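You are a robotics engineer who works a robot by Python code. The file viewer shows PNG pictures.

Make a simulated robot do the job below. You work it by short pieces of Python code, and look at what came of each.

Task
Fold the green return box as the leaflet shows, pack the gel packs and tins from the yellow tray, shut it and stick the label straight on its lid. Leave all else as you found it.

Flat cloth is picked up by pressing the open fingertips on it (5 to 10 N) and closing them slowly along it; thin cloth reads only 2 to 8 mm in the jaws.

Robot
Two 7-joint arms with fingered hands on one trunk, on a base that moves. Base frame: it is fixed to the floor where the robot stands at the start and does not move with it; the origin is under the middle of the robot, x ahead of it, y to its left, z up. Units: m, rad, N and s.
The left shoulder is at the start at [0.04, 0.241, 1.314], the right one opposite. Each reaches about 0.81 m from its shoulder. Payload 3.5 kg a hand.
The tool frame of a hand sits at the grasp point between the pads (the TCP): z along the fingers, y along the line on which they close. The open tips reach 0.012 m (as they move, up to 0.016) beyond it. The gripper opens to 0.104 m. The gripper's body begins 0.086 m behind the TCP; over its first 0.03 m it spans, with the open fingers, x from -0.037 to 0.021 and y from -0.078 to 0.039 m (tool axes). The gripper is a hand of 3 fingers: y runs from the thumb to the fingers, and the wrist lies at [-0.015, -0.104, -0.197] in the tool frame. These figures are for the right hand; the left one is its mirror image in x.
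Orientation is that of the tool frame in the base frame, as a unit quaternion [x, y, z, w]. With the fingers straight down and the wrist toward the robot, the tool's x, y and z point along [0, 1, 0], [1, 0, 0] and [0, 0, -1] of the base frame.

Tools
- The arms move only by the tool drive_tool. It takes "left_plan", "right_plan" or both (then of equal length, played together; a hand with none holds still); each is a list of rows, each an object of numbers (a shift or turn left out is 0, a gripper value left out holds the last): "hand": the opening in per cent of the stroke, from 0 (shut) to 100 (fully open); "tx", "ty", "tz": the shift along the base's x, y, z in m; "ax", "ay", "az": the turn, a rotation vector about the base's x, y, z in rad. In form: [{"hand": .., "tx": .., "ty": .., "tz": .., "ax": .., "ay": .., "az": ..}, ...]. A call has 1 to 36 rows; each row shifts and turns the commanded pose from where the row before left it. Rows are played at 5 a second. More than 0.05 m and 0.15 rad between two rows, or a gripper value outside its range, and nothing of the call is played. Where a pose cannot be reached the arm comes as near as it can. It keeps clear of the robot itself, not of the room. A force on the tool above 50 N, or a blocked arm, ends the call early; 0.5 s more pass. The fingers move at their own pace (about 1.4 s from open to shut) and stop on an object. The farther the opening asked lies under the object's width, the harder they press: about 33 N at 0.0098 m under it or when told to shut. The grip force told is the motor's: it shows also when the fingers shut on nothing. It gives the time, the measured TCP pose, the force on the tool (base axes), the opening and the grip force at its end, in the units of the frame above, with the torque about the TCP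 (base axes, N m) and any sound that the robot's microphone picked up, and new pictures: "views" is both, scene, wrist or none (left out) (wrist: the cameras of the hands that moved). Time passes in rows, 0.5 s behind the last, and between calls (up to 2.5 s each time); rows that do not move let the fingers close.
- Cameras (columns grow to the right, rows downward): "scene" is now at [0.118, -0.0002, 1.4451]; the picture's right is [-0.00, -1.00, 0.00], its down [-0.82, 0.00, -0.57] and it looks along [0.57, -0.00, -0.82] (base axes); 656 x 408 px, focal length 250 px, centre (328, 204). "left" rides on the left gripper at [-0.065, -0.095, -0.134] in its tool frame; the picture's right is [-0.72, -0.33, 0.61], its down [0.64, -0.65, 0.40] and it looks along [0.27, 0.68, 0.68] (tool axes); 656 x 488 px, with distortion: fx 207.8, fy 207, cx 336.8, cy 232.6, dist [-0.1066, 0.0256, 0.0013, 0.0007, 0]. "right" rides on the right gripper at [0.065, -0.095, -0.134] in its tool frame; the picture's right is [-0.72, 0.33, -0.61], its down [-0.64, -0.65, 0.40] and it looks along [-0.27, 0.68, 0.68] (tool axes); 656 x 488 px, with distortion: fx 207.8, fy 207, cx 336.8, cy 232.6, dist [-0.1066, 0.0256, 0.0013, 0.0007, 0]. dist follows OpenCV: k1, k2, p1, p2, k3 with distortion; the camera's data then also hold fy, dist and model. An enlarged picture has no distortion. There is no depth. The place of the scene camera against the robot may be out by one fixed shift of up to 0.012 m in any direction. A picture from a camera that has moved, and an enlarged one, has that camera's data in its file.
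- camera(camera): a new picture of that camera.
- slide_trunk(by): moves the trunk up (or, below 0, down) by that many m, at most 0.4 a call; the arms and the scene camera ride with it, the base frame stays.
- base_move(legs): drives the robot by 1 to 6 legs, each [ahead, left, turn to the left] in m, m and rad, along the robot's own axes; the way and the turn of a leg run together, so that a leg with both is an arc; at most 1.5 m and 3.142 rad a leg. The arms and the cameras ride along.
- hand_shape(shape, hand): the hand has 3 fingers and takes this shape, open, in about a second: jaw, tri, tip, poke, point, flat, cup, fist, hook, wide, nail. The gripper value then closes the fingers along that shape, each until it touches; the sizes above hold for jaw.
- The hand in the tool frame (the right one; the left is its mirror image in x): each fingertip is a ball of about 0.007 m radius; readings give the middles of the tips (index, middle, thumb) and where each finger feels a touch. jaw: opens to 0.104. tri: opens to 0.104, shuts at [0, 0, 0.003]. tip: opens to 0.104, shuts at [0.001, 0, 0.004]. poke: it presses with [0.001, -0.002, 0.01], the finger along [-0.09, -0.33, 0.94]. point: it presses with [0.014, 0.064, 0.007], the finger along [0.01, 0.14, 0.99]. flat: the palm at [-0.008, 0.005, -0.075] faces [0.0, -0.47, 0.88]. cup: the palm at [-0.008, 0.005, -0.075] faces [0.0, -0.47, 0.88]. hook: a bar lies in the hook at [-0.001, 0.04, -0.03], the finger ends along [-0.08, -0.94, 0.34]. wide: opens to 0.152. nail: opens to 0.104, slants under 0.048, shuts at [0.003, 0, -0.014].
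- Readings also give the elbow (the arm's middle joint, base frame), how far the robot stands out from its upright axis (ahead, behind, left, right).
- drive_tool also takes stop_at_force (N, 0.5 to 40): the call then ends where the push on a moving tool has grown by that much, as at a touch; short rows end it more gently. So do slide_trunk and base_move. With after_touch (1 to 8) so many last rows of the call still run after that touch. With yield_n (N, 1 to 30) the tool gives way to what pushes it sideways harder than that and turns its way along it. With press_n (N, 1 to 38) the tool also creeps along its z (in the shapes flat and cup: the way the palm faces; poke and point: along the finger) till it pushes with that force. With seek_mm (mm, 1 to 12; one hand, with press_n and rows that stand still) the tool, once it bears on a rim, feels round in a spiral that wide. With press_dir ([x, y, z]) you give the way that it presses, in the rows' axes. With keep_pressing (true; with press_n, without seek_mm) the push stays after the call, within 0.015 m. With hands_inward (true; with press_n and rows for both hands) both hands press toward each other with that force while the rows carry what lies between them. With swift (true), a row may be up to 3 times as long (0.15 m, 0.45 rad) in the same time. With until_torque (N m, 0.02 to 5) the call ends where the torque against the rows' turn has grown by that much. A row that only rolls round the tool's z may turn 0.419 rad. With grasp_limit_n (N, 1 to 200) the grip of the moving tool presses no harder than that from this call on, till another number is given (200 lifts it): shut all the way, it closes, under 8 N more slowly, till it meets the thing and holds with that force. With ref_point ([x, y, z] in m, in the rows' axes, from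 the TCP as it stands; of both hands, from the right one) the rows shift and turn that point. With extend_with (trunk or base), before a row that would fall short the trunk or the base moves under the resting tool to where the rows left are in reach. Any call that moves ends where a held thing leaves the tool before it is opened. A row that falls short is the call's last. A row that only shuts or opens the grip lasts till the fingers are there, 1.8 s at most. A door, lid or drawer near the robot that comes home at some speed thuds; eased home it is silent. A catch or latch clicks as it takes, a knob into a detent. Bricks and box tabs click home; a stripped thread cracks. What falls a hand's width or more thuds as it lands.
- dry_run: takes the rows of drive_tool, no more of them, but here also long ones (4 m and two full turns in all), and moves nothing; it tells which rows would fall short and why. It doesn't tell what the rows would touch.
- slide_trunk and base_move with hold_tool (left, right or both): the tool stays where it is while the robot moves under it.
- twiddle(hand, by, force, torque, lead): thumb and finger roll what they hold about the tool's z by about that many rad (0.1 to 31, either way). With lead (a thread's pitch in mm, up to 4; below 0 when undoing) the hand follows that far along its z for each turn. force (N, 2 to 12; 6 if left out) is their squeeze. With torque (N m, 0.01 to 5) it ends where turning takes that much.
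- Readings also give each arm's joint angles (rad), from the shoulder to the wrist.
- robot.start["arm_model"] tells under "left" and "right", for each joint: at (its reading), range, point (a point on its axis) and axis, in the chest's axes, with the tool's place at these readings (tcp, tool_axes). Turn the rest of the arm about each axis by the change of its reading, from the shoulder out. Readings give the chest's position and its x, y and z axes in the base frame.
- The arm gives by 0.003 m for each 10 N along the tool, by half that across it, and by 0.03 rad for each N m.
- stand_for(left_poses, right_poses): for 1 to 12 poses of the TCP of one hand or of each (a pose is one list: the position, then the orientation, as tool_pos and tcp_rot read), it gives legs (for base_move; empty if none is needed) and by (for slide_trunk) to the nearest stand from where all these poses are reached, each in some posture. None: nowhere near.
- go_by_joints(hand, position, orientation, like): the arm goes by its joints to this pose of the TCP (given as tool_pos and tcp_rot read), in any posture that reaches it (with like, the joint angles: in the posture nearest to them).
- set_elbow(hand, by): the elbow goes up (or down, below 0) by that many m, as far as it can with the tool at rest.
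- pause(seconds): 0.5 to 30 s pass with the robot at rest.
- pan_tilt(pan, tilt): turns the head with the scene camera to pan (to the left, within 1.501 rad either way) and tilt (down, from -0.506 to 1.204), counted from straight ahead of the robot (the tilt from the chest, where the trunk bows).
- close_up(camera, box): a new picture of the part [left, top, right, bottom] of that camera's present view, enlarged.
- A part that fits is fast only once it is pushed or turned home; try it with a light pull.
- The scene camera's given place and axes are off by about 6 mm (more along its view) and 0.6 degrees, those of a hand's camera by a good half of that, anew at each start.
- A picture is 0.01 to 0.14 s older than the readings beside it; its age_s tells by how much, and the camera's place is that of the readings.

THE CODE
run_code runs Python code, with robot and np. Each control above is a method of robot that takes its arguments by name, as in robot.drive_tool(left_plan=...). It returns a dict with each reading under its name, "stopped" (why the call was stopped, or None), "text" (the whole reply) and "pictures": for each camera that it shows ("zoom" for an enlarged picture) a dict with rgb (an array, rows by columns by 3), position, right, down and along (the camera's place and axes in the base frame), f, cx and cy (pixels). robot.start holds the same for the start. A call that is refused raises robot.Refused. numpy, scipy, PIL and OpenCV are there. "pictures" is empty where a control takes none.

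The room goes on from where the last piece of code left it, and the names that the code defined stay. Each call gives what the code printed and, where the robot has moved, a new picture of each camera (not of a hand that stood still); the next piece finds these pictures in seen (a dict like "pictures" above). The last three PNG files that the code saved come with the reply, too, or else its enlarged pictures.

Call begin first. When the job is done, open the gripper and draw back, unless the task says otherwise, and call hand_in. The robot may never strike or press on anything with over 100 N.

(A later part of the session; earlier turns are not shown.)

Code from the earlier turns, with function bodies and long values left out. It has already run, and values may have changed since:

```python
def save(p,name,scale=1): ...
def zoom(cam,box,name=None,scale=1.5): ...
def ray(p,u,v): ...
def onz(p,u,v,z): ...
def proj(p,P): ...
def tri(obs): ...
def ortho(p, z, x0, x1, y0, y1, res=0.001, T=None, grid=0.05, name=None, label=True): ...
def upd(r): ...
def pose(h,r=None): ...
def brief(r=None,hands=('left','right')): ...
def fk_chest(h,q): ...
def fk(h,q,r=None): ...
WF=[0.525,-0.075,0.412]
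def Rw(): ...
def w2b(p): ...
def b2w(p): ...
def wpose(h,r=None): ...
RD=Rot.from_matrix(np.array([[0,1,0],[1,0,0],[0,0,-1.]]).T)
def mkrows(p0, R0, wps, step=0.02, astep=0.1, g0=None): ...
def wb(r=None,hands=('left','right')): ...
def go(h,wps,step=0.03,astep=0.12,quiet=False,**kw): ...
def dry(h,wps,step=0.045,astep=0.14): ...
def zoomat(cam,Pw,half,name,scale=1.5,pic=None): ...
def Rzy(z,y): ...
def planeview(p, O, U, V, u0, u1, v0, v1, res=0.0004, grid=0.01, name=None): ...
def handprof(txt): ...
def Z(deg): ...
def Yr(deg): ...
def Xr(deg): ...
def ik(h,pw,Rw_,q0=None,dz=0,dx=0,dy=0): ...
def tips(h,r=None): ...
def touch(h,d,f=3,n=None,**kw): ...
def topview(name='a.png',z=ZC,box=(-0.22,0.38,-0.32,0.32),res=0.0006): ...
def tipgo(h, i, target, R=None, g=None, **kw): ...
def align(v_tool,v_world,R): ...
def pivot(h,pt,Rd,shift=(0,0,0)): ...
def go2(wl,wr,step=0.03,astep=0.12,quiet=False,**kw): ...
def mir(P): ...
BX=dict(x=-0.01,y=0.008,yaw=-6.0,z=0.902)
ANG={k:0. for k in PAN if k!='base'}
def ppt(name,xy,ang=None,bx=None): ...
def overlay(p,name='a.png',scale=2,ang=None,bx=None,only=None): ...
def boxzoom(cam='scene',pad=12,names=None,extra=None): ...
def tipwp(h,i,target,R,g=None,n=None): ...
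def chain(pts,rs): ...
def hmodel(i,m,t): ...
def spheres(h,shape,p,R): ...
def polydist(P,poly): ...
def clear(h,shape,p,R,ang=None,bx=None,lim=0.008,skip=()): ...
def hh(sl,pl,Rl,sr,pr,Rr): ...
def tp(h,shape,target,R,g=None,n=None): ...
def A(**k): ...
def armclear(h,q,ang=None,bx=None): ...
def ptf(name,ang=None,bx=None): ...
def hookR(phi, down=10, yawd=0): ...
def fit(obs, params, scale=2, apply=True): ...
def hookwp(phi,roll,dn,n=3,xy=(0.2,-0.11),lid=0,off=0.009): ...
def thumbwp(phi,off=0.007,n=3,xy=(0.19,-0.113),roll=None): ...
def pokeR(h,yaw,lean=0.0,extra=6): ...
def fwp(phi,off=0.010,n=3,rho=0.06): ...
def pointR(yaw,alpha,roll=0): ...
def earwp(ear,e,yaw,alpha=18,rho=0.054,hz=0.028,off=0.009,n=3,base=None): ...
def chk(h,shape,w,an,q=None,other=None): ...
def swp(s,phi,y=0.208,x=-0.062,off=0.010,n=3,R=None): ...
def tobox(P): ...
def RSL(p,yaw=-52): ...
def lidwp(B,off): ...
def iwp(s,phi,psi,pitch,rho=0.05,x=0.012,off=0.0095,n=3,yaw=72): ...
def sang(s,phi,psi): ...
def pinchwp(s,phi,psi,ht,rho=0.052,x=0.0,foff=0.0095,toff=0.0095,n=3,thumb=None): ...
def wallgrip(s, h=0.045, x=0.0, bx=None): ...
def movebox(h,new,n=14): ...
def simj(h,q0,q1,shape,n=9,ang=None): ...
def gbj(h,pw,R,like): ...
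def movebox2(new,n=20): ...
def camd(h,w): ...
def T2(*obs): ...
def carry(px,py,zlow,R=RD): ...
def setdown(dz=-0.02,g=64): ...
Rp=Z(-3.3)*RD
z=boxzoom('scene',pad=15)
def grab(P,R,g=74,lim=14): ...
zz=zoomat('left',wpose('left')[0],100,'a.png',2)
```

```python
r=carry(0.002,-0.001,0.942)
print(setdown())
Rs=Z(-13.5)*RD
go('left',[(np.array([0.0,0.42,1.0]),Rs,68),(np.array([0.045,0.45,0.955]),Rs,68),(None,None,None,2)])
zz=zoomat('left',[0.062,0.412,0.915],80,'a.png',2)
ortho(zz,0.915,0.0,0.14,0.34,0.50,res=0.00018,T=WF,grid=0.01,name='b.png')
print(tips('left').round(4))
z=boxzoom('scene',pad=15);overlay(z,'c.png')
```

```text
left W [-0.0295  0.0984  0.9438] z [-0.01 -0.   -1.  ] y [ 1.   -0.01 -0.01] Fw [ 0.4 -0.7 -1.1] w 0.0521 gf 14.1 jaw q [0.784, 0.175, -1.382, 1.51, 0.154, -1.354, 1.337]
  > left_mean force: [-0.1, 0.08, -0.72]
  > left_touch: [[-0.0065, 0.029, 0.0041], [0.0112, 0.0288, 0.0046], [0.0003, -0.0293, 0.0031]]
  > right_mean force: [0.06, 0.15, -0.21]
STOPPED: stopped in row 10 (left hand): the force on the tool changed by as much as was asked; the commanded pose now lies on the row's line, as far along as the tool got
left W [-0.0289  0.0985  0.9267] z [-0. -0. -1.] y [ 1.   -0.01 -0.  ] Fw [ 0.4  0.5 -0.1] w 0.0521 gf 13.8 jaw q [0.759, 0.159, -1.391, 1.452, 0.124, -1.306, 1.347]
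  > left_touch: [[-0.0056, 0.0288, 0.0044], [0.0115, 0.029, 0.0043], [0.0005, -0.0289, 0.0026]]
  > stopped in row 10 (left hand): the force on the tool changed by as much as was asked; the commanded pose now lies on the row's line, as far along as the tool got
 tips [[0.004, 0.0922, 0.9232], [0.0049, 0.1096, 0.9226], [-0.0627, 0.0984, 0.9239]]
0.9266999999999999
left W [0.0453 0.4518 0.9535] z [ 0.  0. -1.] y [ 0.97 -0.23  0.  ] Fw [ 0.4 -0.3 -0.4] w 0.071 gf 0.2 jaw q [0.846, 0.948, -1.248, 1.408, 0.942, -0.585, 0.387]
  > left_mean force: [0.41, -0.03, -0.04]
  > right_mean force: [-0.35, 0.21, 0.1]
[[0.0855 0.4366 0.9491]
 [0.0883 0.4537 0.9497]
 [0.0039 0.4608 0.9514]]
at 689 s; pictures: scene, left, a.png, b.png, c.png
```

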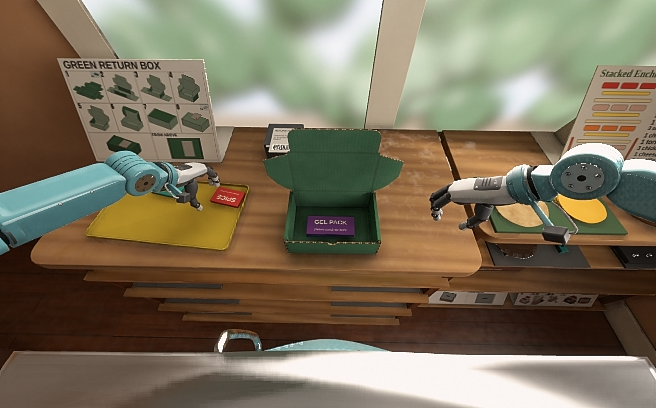

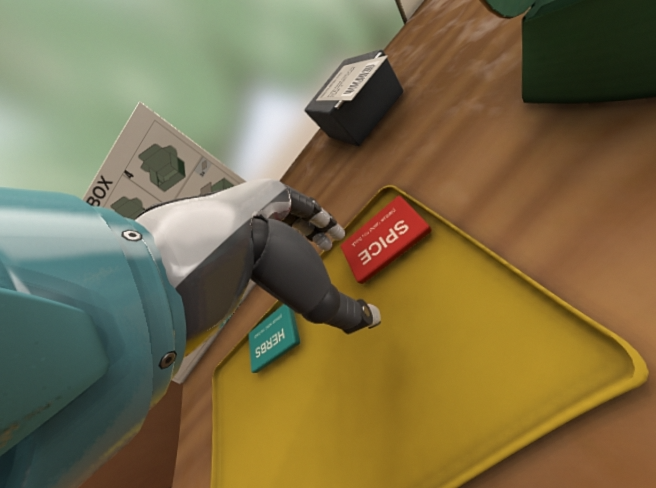

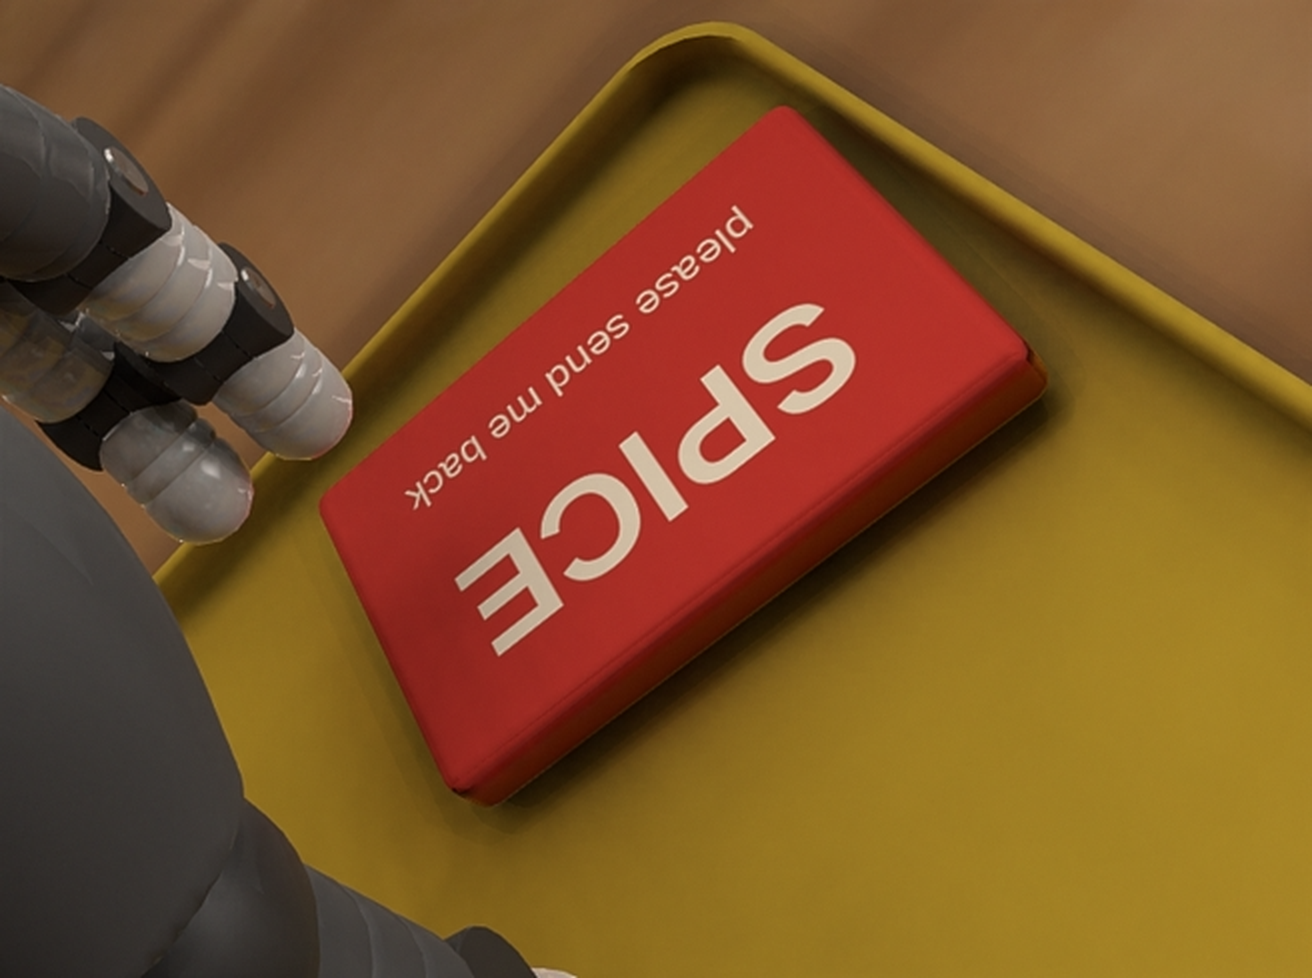

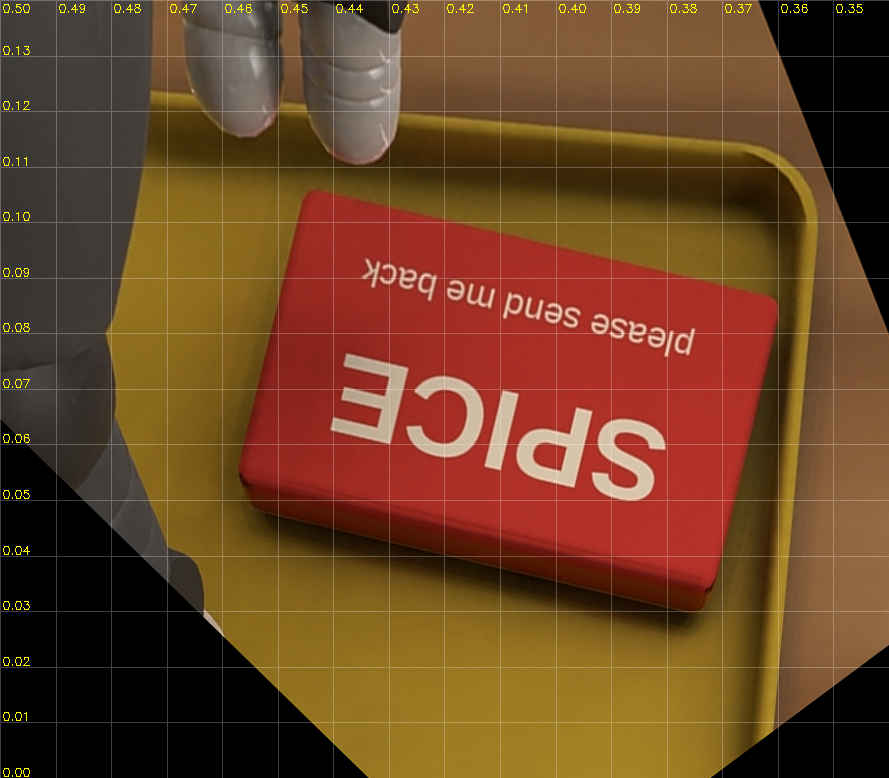

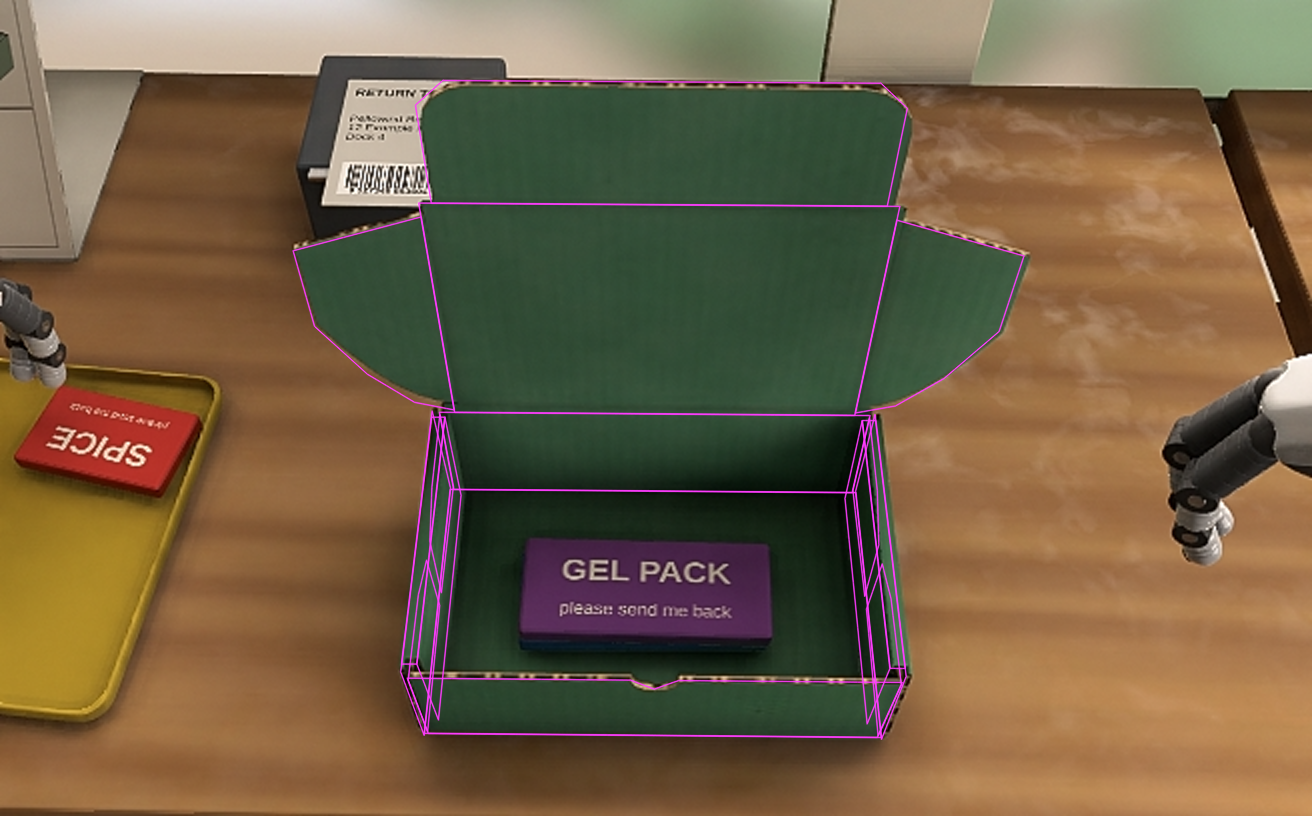

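```python
Rs=Z(-13.3)*RD
u=Z(-13.3).apply([1,0,0]);v=Z(-13.3).apply([0,1,0])
C=np.array([0.0695,0.409,0])
# finger ball centres at 68 %: +0.0425
P=C+u*(0.027+0.0078-0.0425)+v*(-0.004)
go('left',[(P+[0,0,0.95],Rs,68),(P+[0,0,0.932],Rs,68,3),(None,None,None,2)])
T=tips('left');print(((T-C)@u).round(4),((T-C)@v).round(4))
zz=zoomat('left',[0.09,0.405,0.915],60,'a.png',2)
```

```text
left W [0.0602 0.4047 0.9322] z [-0.01 -0.01 -1.  ] y [ 0.97 -0.23 -0.  ] Fw [-0.8  0.2  0.7] w 0.071 gf 0.1 jaw q [0.841, 0.803, -1.243, 1.319, 0.862, -0.611, 0.436]
  > left_mean force: [-0.32, 0.11, -0.11]
  > right_mean force: [0.04, 0.04, 0.14]
[ 0.0345  0.0334 -0.0505] [-0.0123  0.005  -0.0068]
at 690 s; pictures: scene, left, a.png
```

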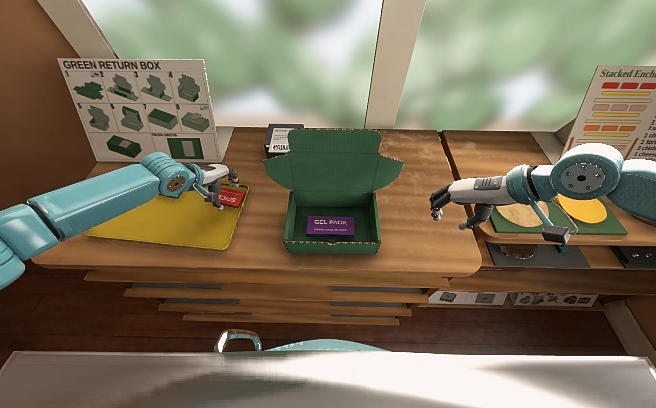

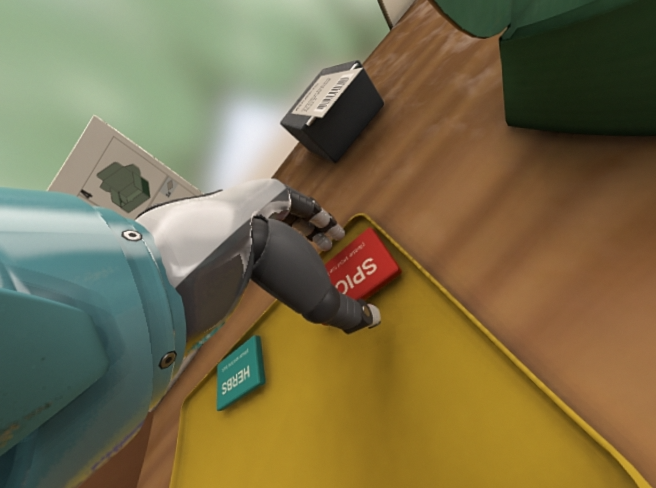

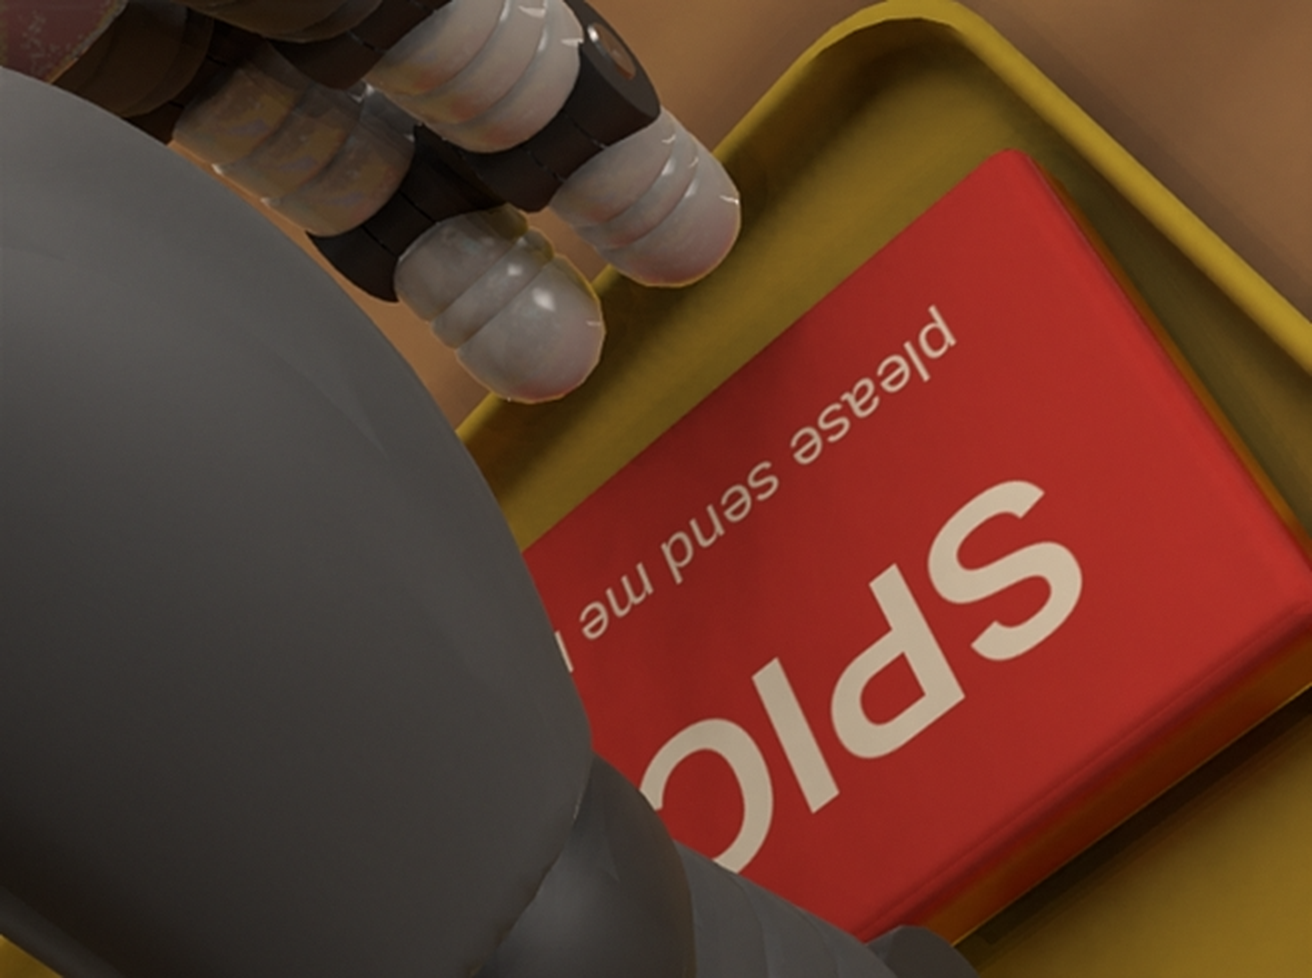

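```python
go('left',[(P+u*0.0008+v*0.001+[0,0,0.929],Rs,None,2),(None,None,None,1)],quiet=True)
r=touch('left',[0,0,-0.016],f=2.5)
T=tips('left');print(((T-C)@u).round(4),((T-C)@v).round(4))
zz=zoomat('left',[0.09,0.405,0.915],70,'a.png',2)
```

```text
STOPPED: stopped in row 8 (left hand): the force on the tool changed by as much as was asked; the commanded pose now lies on the row's line, as far along as the tool got
left W [0.0621 0.4077 0.9146] z [ 0.  0. -1.] y [ 0.97 -0.23  0.  ] Fw [ 0.3 -0.1  1.2] w 0.0713 gf 0.1 jaw q [0.822, 0.77, -1.244, 1.253, 0.846, -0.564, 0.421]
  > left_touch: [-, [0.0066, 0.0431, 0.0116], -]
  > stopped in row 8 (left hand): the force on the tool changed by as much as was asked; the commanded pose now lies on the row's line, as far along as the tool got
 tips [[0.1022, 0.3921, 0.9103], [0.1052, 0.4092, 0.9108], [0.0207, 0.417, 0.9124]]
[ 0.0357  0.0347 -0.0493] [-0.0089  0.0084 -0.0034]
at 693 s; pictures: scene, left, a.png
```

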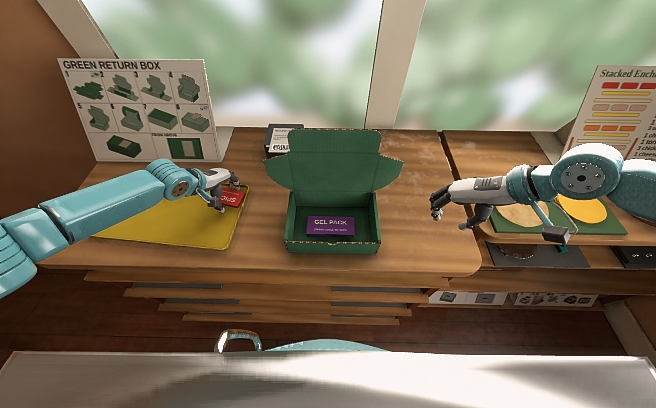

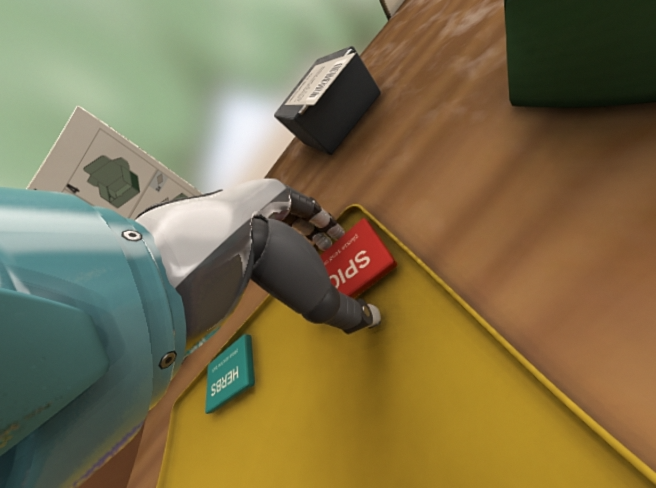

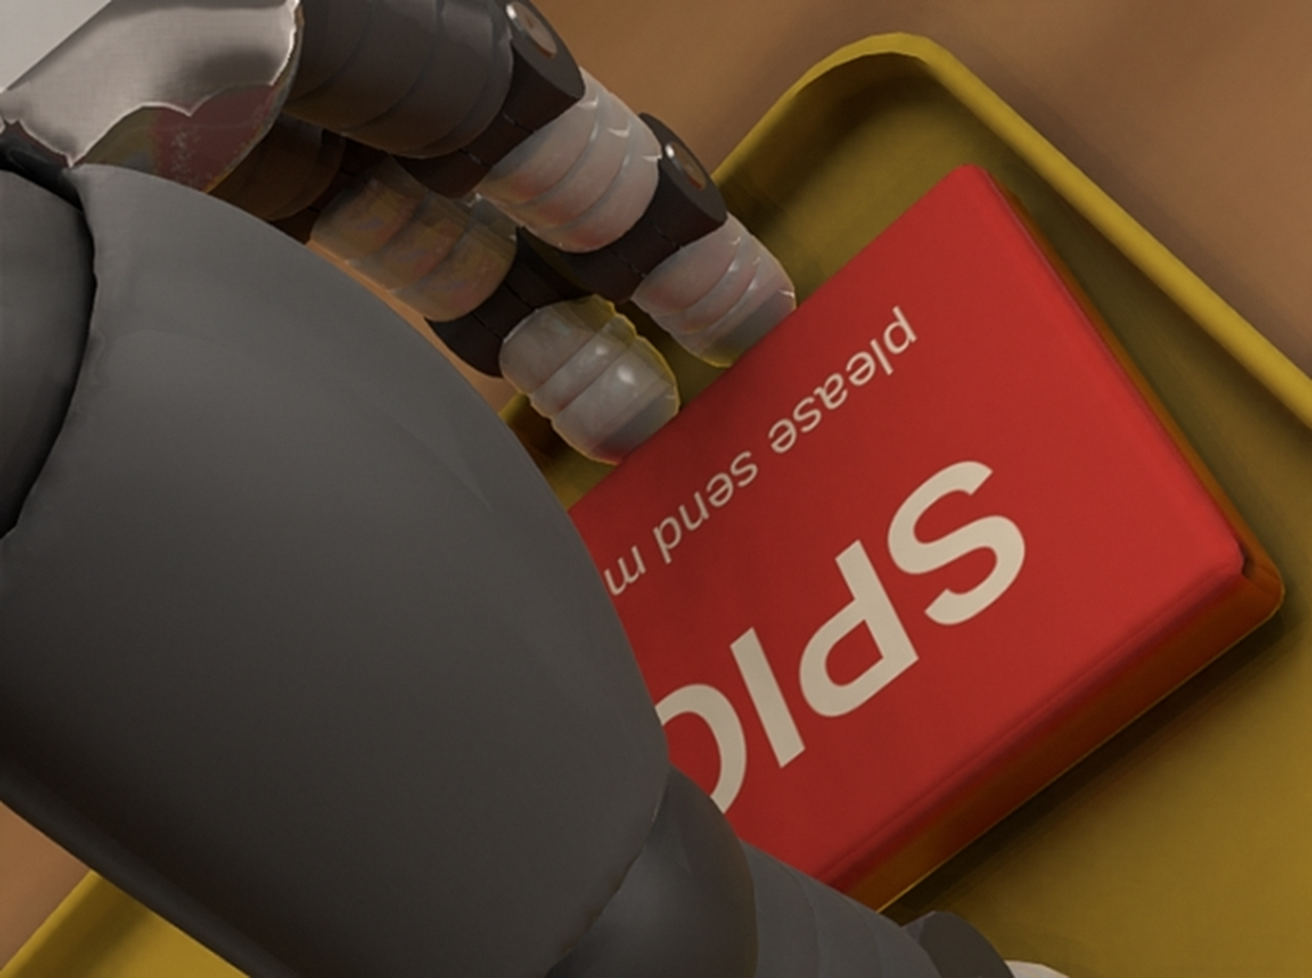

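```python
p,_=wpose('left')
go('left',[(p+[0,0,0.0005],None,30,5)],grasp_limit_n=14)
p,_=wpose('left')
r=go('left',[(p+[0,0,0.012],None,None,3),(p+[0,0,0.04],None,None,3),(None,None,None,4)])
zz=zoomat('left',wpose('left')[0],80,'a.png',2)
p,R=wpose('left')
planeview(zz,p+[0,0,0.001],R.apply([-1,0,0]),R.apply([0,1,0]),-0.06,0.06,-0.05,0.05,res=0.00015,name='b.png')
```

```text
left W [0.0625 0.4071 0.9168] z [ 0. -0. -1.] y [ 0.97 -0.23  0.  ] Fw [-0.3  0.1  1.2] w 0.0496 gf 14.2 jaw q [0.824, 0.773, -1.243, 1.258, 0.848, -0.571, 0.421]
  > left_touch: [[-0.0058, 0.0271, 0.0033], [0.0113, 0.026, 0.0037], [0.0005, -0.0292, 0.0033]]
left W [0.0606 0.4087 0.9565] z [ 0. -0. -1.] y [ 0.97 -0.23  0.  ] Fw [ 0.5 -0.2 -0.1] w 0.0492 gf 13.6 jaw q [0.86, 0.841, -1.215, 1.391, 0.857, -0.668, 0.449]
  > left_mean force: [-0.41, 0.04, -0.02]
  > left_touch: [[-0.0066, 0.0269, 0.0044], [0.0104, 0.0269, 0.0033], [0.0005, -0.0288, 0.0025]]
  > right_mean force: [0.07, 0.16, 0.24]
at 697 s; pictures: scene, left, a.png, b.png
```

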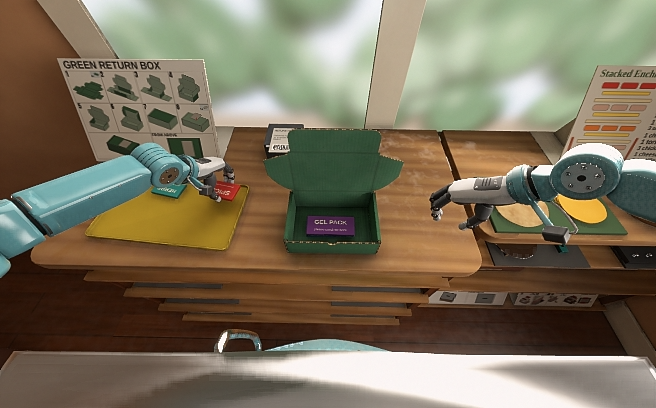

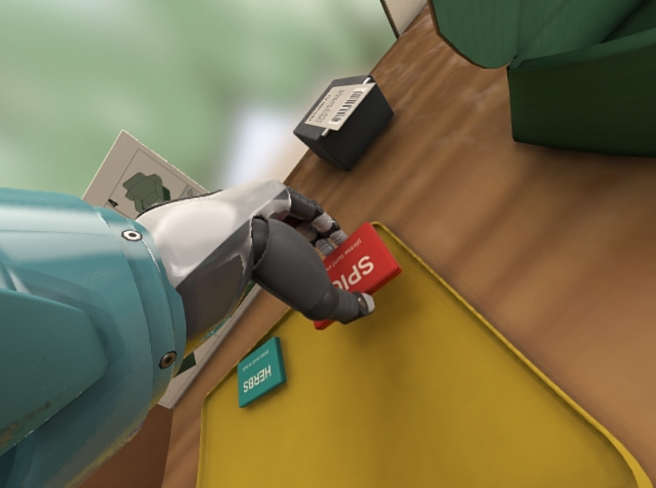

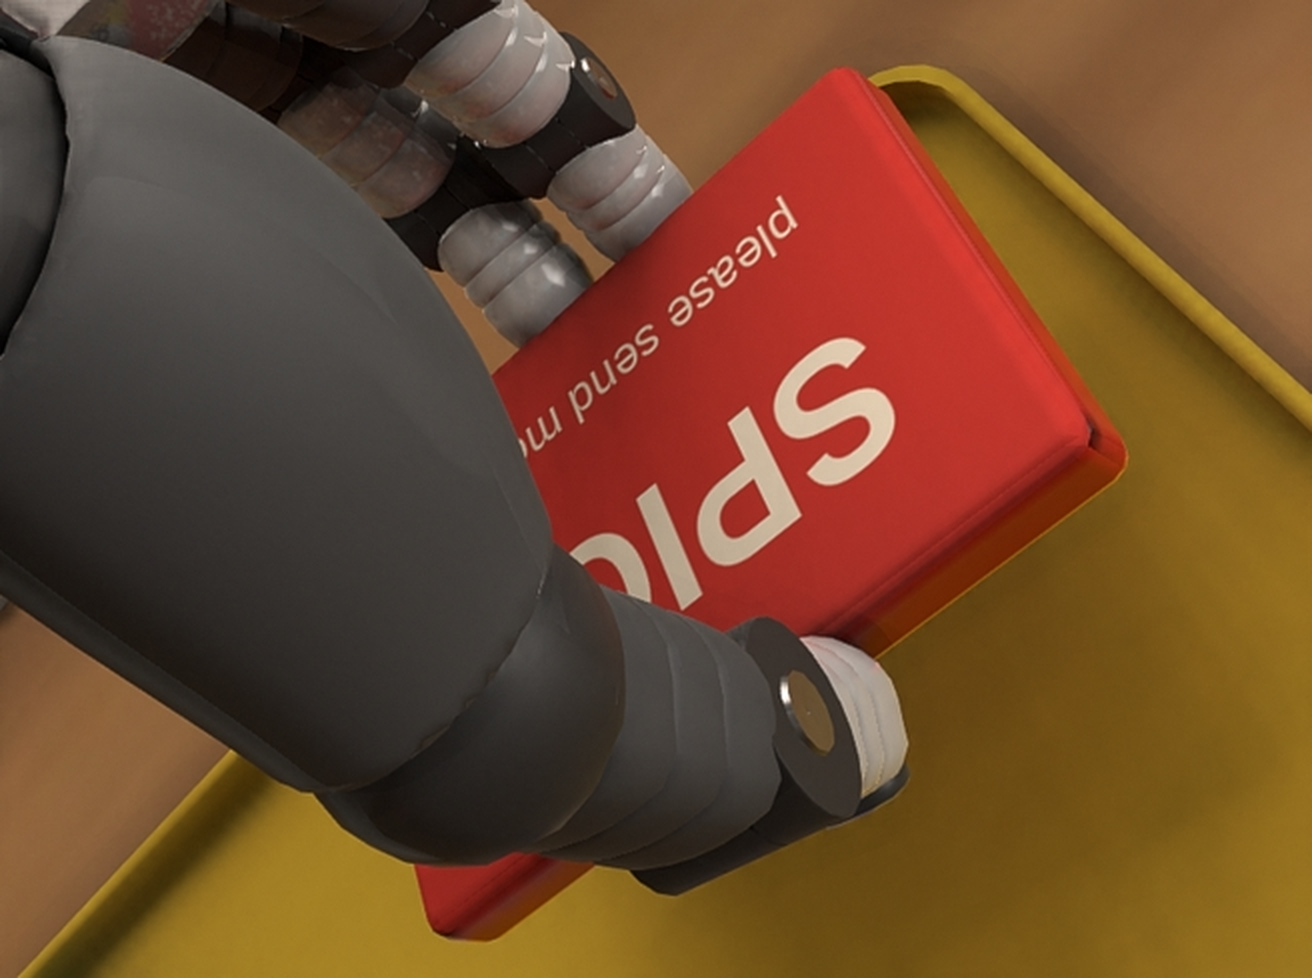

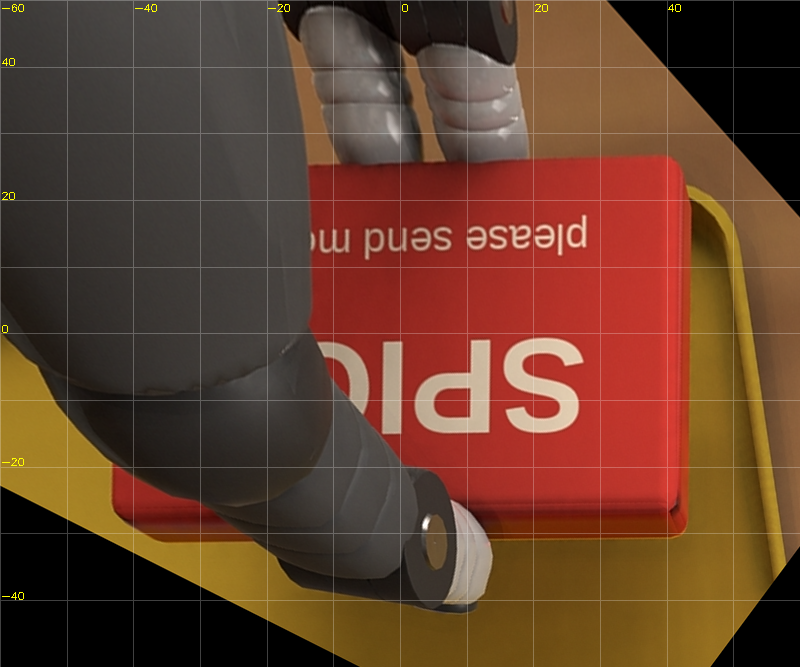

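```python
chk('left',('jaw',64),(ppt('base',[0.003,-0.043,0.037]),RD),ANG)
r=carry(0.003,-0.043,0.955,R=Z(-1)*RD)
print(setdown(g=62))
Rs=Z(-13)*RD
go('left',[(np.array([0.02,0.55,1.0]),Rs,68),(np.array([0.07,0.635,0.955]),Rs,68),(None,None,None,2)])
zz=zoomat('left',[0.097,0.596,0.915],80,'a.png',2)
ortho(zz,0.916,0.03,0.17,0.52,0.68,res=0.00018,T=WF,grid=0.01,name='b.png')
print(tips('left').round(4))
z=boxzoom('scene',pad=15);overlay(z,'c.png')
```

```text
[-0.027  0.056  0.939] [ 0.75  0.02 -1.34  1.36  0.09 -1.35  1.32] ikerr 0.0 0.0 | lid/m1:7 lid/m2:8  | 
left W [-0.0243  0.0552  0.9538] z [ 0.  0. -1.] y [ 1.   -0.01  0.  ] Fw [-0.1 -0.4 -0.5] w 0.0492 gf 14.1 jaw q [0.803, 0.035, -1.372, 1.389, 0.138, -1.372, 1.325]
  > left_mean force: [-0.18, 0.05, -0.48]
  > left_touch: [[-0.0057, 0.0276, 0.0045], [0.0105, 0.0271, 0.0035], [0.0, -0.0287, 0.0033]]
  > right_mean force: [-0.2, 0.07, 0.04]
STOPPED: stopped in row 10 (left hand): the force on the tool changed by as much as was asked; the commanded pose now lies on the row's line, as far along as the tool got
left W [-0.026   0.0554  0.9372] z [ 0.  0. -1.] y [ 1.   -0.01  0.  ] Fw [-0.3  0.5 -0.3] w 0.0492 gf 13.9 jaw q [0.778, 0.024, -1.381, 1.34, 0.113, -1.325, 1.335]
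  > left_touch: [[-0.0062, 0.0262, 0.0042], [0.0106, 0.0273, 0.0037], [0.0002, -0.0292, 0.0036]]
  > stopped in row 10 (left hand): the force on the tool changed by as much as was asked; the commanded pose now lies on the row's line, as far along as the tool got
 tips [[0.0048, 0.0489, 0.9333], [0.0063, 0.066, 0.9331], [-0.0602, 0.0558, 0.9347]]
0.9371999999999999
left W [0.0727 0.6344 0.9561] z [-0.    0.01 -1.  ] y [ 0.97 -0.23 -0.  ] Fw [0.2 0.1 0.5] w 0.0703 gf 0.0 jaw q [0.997, 0.688, -0.927, 0.262, 1.836, -0.784, -1.098]
  > left_mean force: [-0.26, 0.29, -0.29]
  > right_mean force: [-0.12, 0.12, -0.29]
[[0.1124 0.6195 0.9525]
 [0.1163 0.6359 0.9516]
 [0.0311 0.6446 0.9533]]
at 715 s; pictures: scene, left, a.png, b.png, c.png
```

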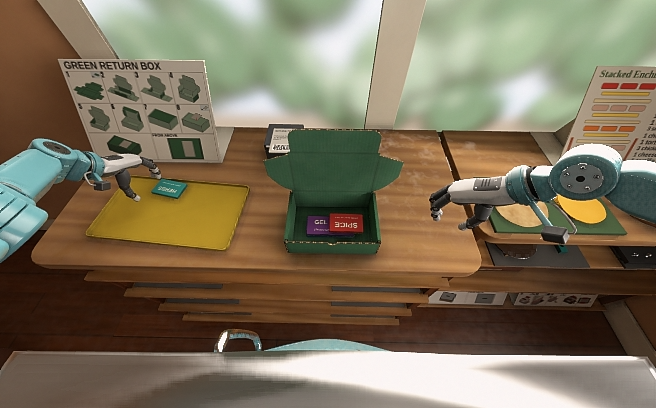

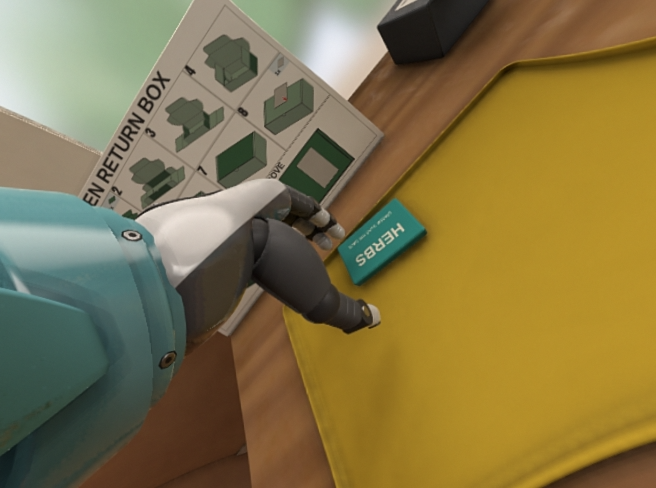

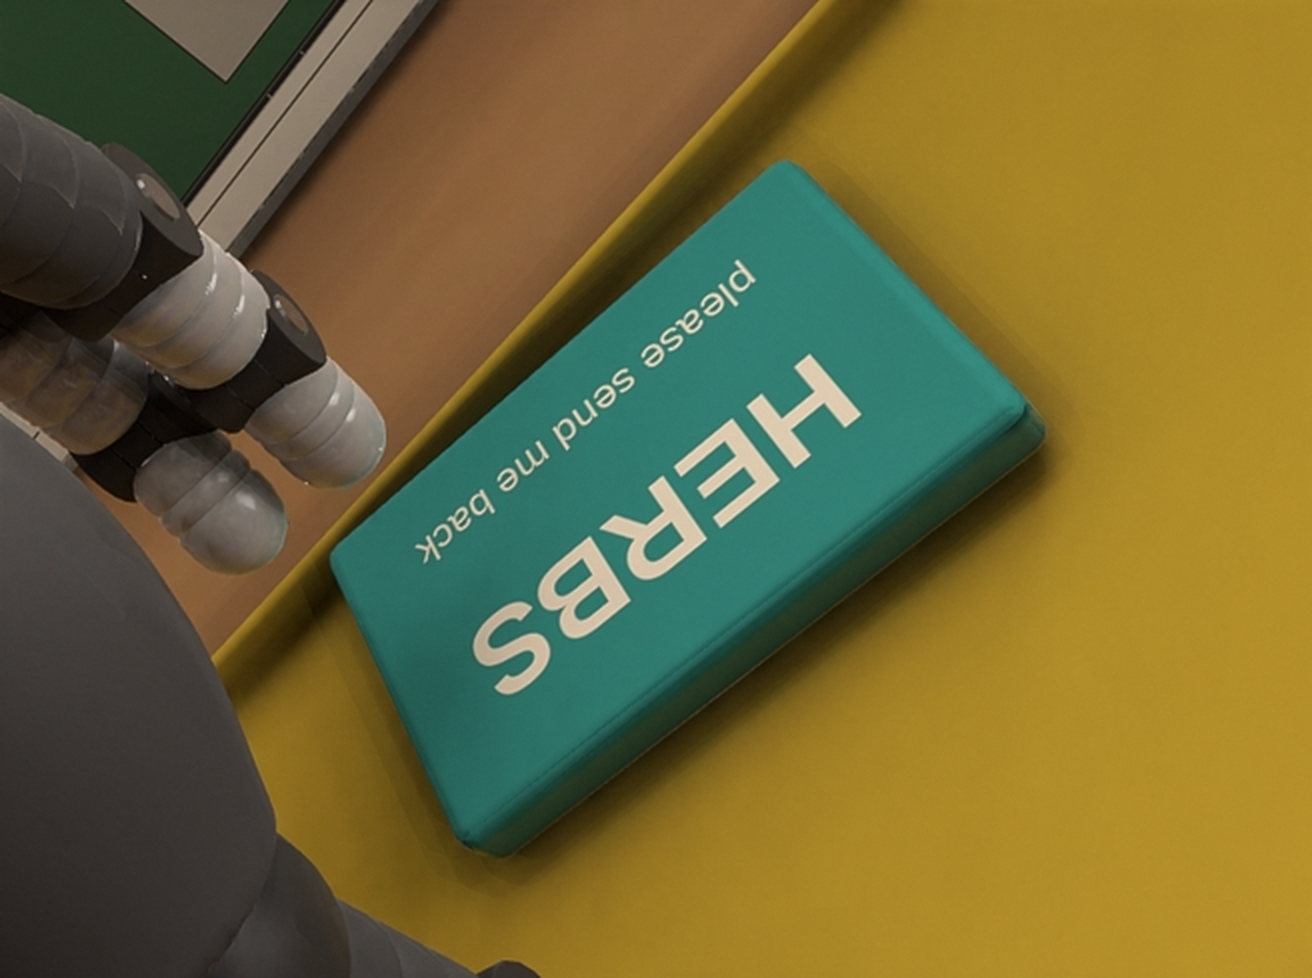

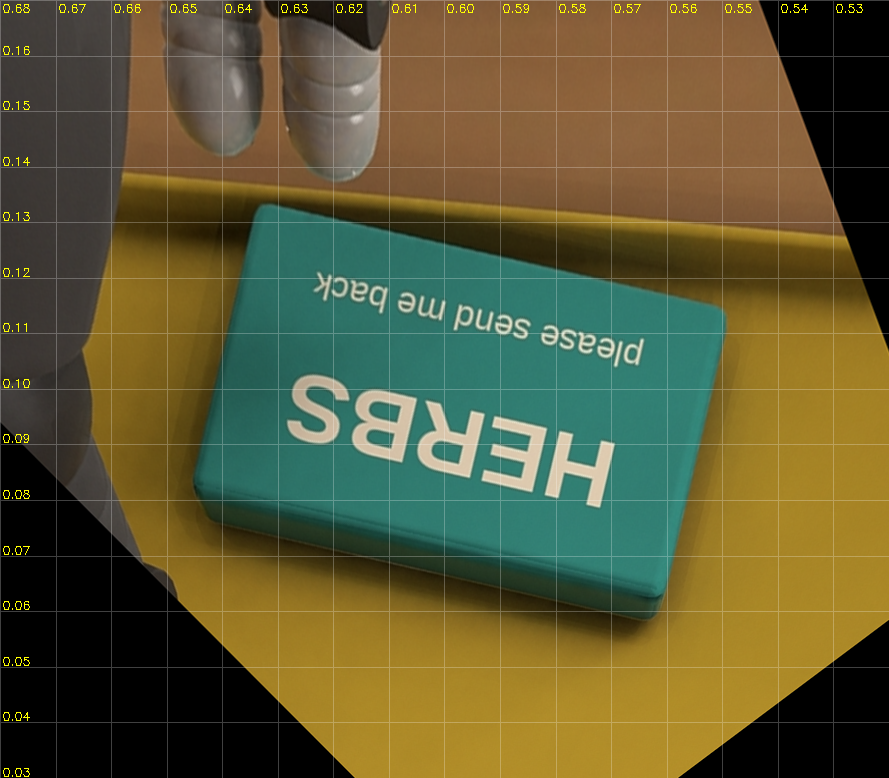

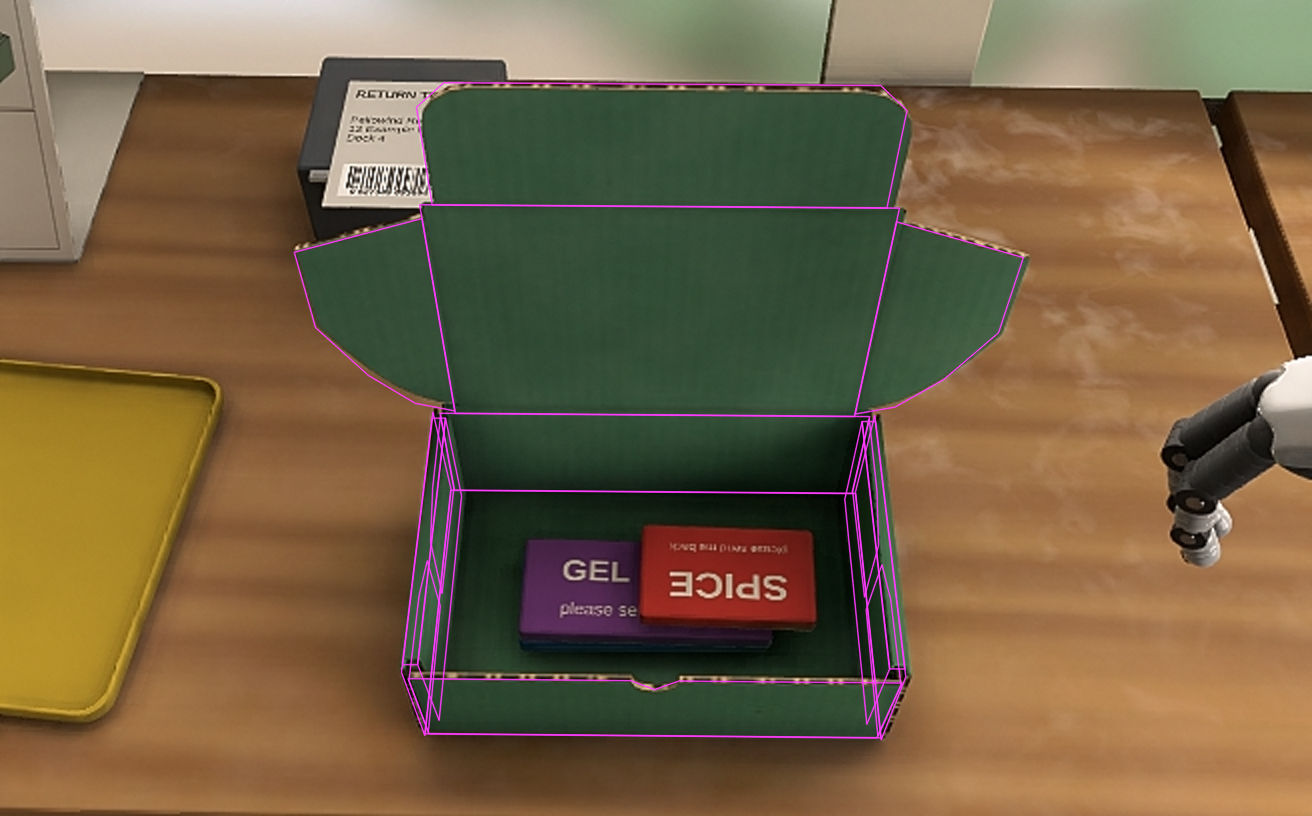

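```python
Rs=Z(-13.3)*RD
C=np.array([0.0975,0.597,0])
P=C+u*(0.027+0.001-0.059)+v*(-0.006)
dry('left',[(P+[0,0,0.945],Rs,100),(P+[0,0,0.922],Rs,100)])
go('left',[(P+[0,0,0.95],Rs,100,5),(P+[0,0,0.936],Rs,100,3),(None,None,None,2)])
r=touch('left',[0,0,-0.016],f=2)
T=tips('left');print(((T-C)@u).round(4),((T-C)@v).round(4))
zz=zoomat('left',[0.11,0.595,0.915],70,'a.png',2)
```

```text
every row is in reach
left fingertips at the last pose, as now bent (base frame): [[0.388, 0.505, 0.916], [0.385, 0.522, 0.916], [0.303, 0.497, 0.917]]
left W [0.0657 0.5985 0.9337] z [-0.  0. -1.] y [ 0.97 -0.23 -0.  ] Fw [ 0.3 -0.6  0.2] w 0.0989 gf 0.0 jaw q [0.848, 0.815, -1.023, 0.668, 1.763, -0.634, -0.782]
  > left_mean force: [0.43, -0.21, -0.21]
  > right_mean force: [0.01, 0.28, 0.2]
STOPPED: stopped in row 7 (left hand): the force on the tool changed by as much as was asked; the commanded pose now lies on the row's line, as far along as the tool got
left W [0.0643 0.5975 0.9246] z [ 0.  0. -1.] y [ 0.97 -0.23  0.  ] Fw [0.5 0.7 1.3] w 0.0989 gf 0.0 jaw q [0.841, 0.784, -0.998, 0.614, 1.78, -0.632, -0.838]
  > left_touch: [-, [0.011, 0.0588, 0.0098], -]
  > stopped in row 7 (left hand): the force on the tool changed by as much as was asked; the commanded pose now lies on the row's line, as far along as the tool got
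 tips [[0.1196, 0.5789, 0.9212], [0.1244, 0.5945, 0.9208], [0.0069, 0.6111, 0.9219]]
[ 0.0257  0.0268 -0.0914] [-0.0126  0.0037 -0.0071]
at 719 s; pictures: scene, left, a.png
```

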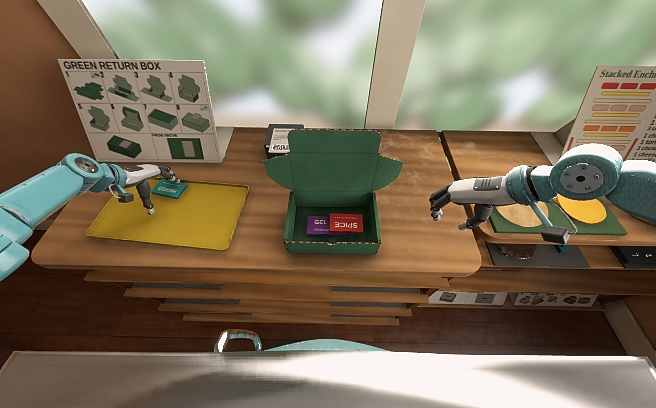

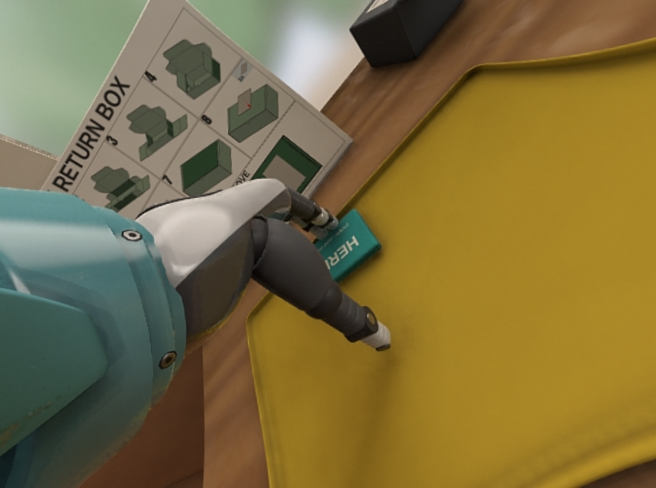

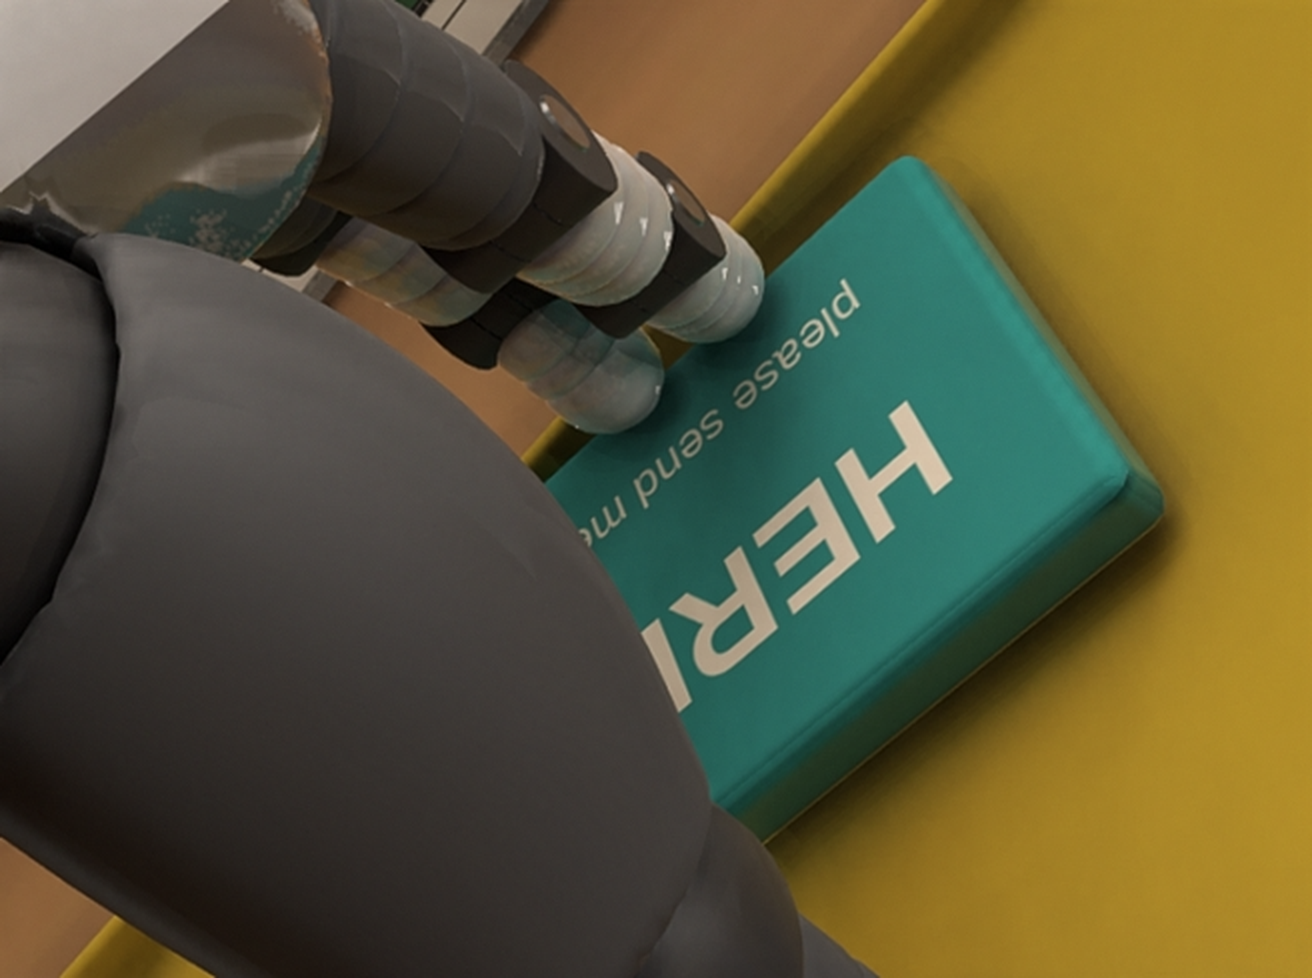

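```python
p,R=wpose('left')
r=go('left',[(None,None,None,2),(p-u*0.032,None,None,10),(None,None,None,1)],press_n=2.5,press_dir=[0,0,-1])
p,R=wpose('left')
go('left',[(p+[0,0,0.02],None,None,3),(p+[0.005,0.03,0.03],None,72,4),(None,None,None,2)])
zz=zoomat('left',[0.07,0.6,0.915],100,'a.png',2)
ortho(zz,0.915,0.0,0.15,0.52,0.68,res=0.00018,T=WF,grid=0.01,name='b.png');
```

```text
left W [0.0343 0.6059 0.9253] z [ 0.  0. -1.] y [ 0.97 -0.23  0.  ] Fw [0.7 1.  3.1] w 0.0988 gf 0.0 jaw q [0.735, 0.923, -1.002, 0.843, 1.763, -0.571, -0.728]
  > left_touch: [-, [0.0118, 0.0583, 0.0104], -]
left W [0.0396 0.6358 0.9544] z [-0.  0. -1.] y [ 0.97 -0.23 -0.  ] Fw [-0.1 -0.5 -0.9] w 0.0769 gf 0.1 jaw q [0.798, 0.93, -0.951, 0.752, 1.791, -0.688, -0.819]
  > left_mean force: [-0.25, 0.01, 0.21]
  > right_mean force: [-0.26, 0.25, 0.13]
at 724 s; pictures: scene, left, a.png, b.png
```

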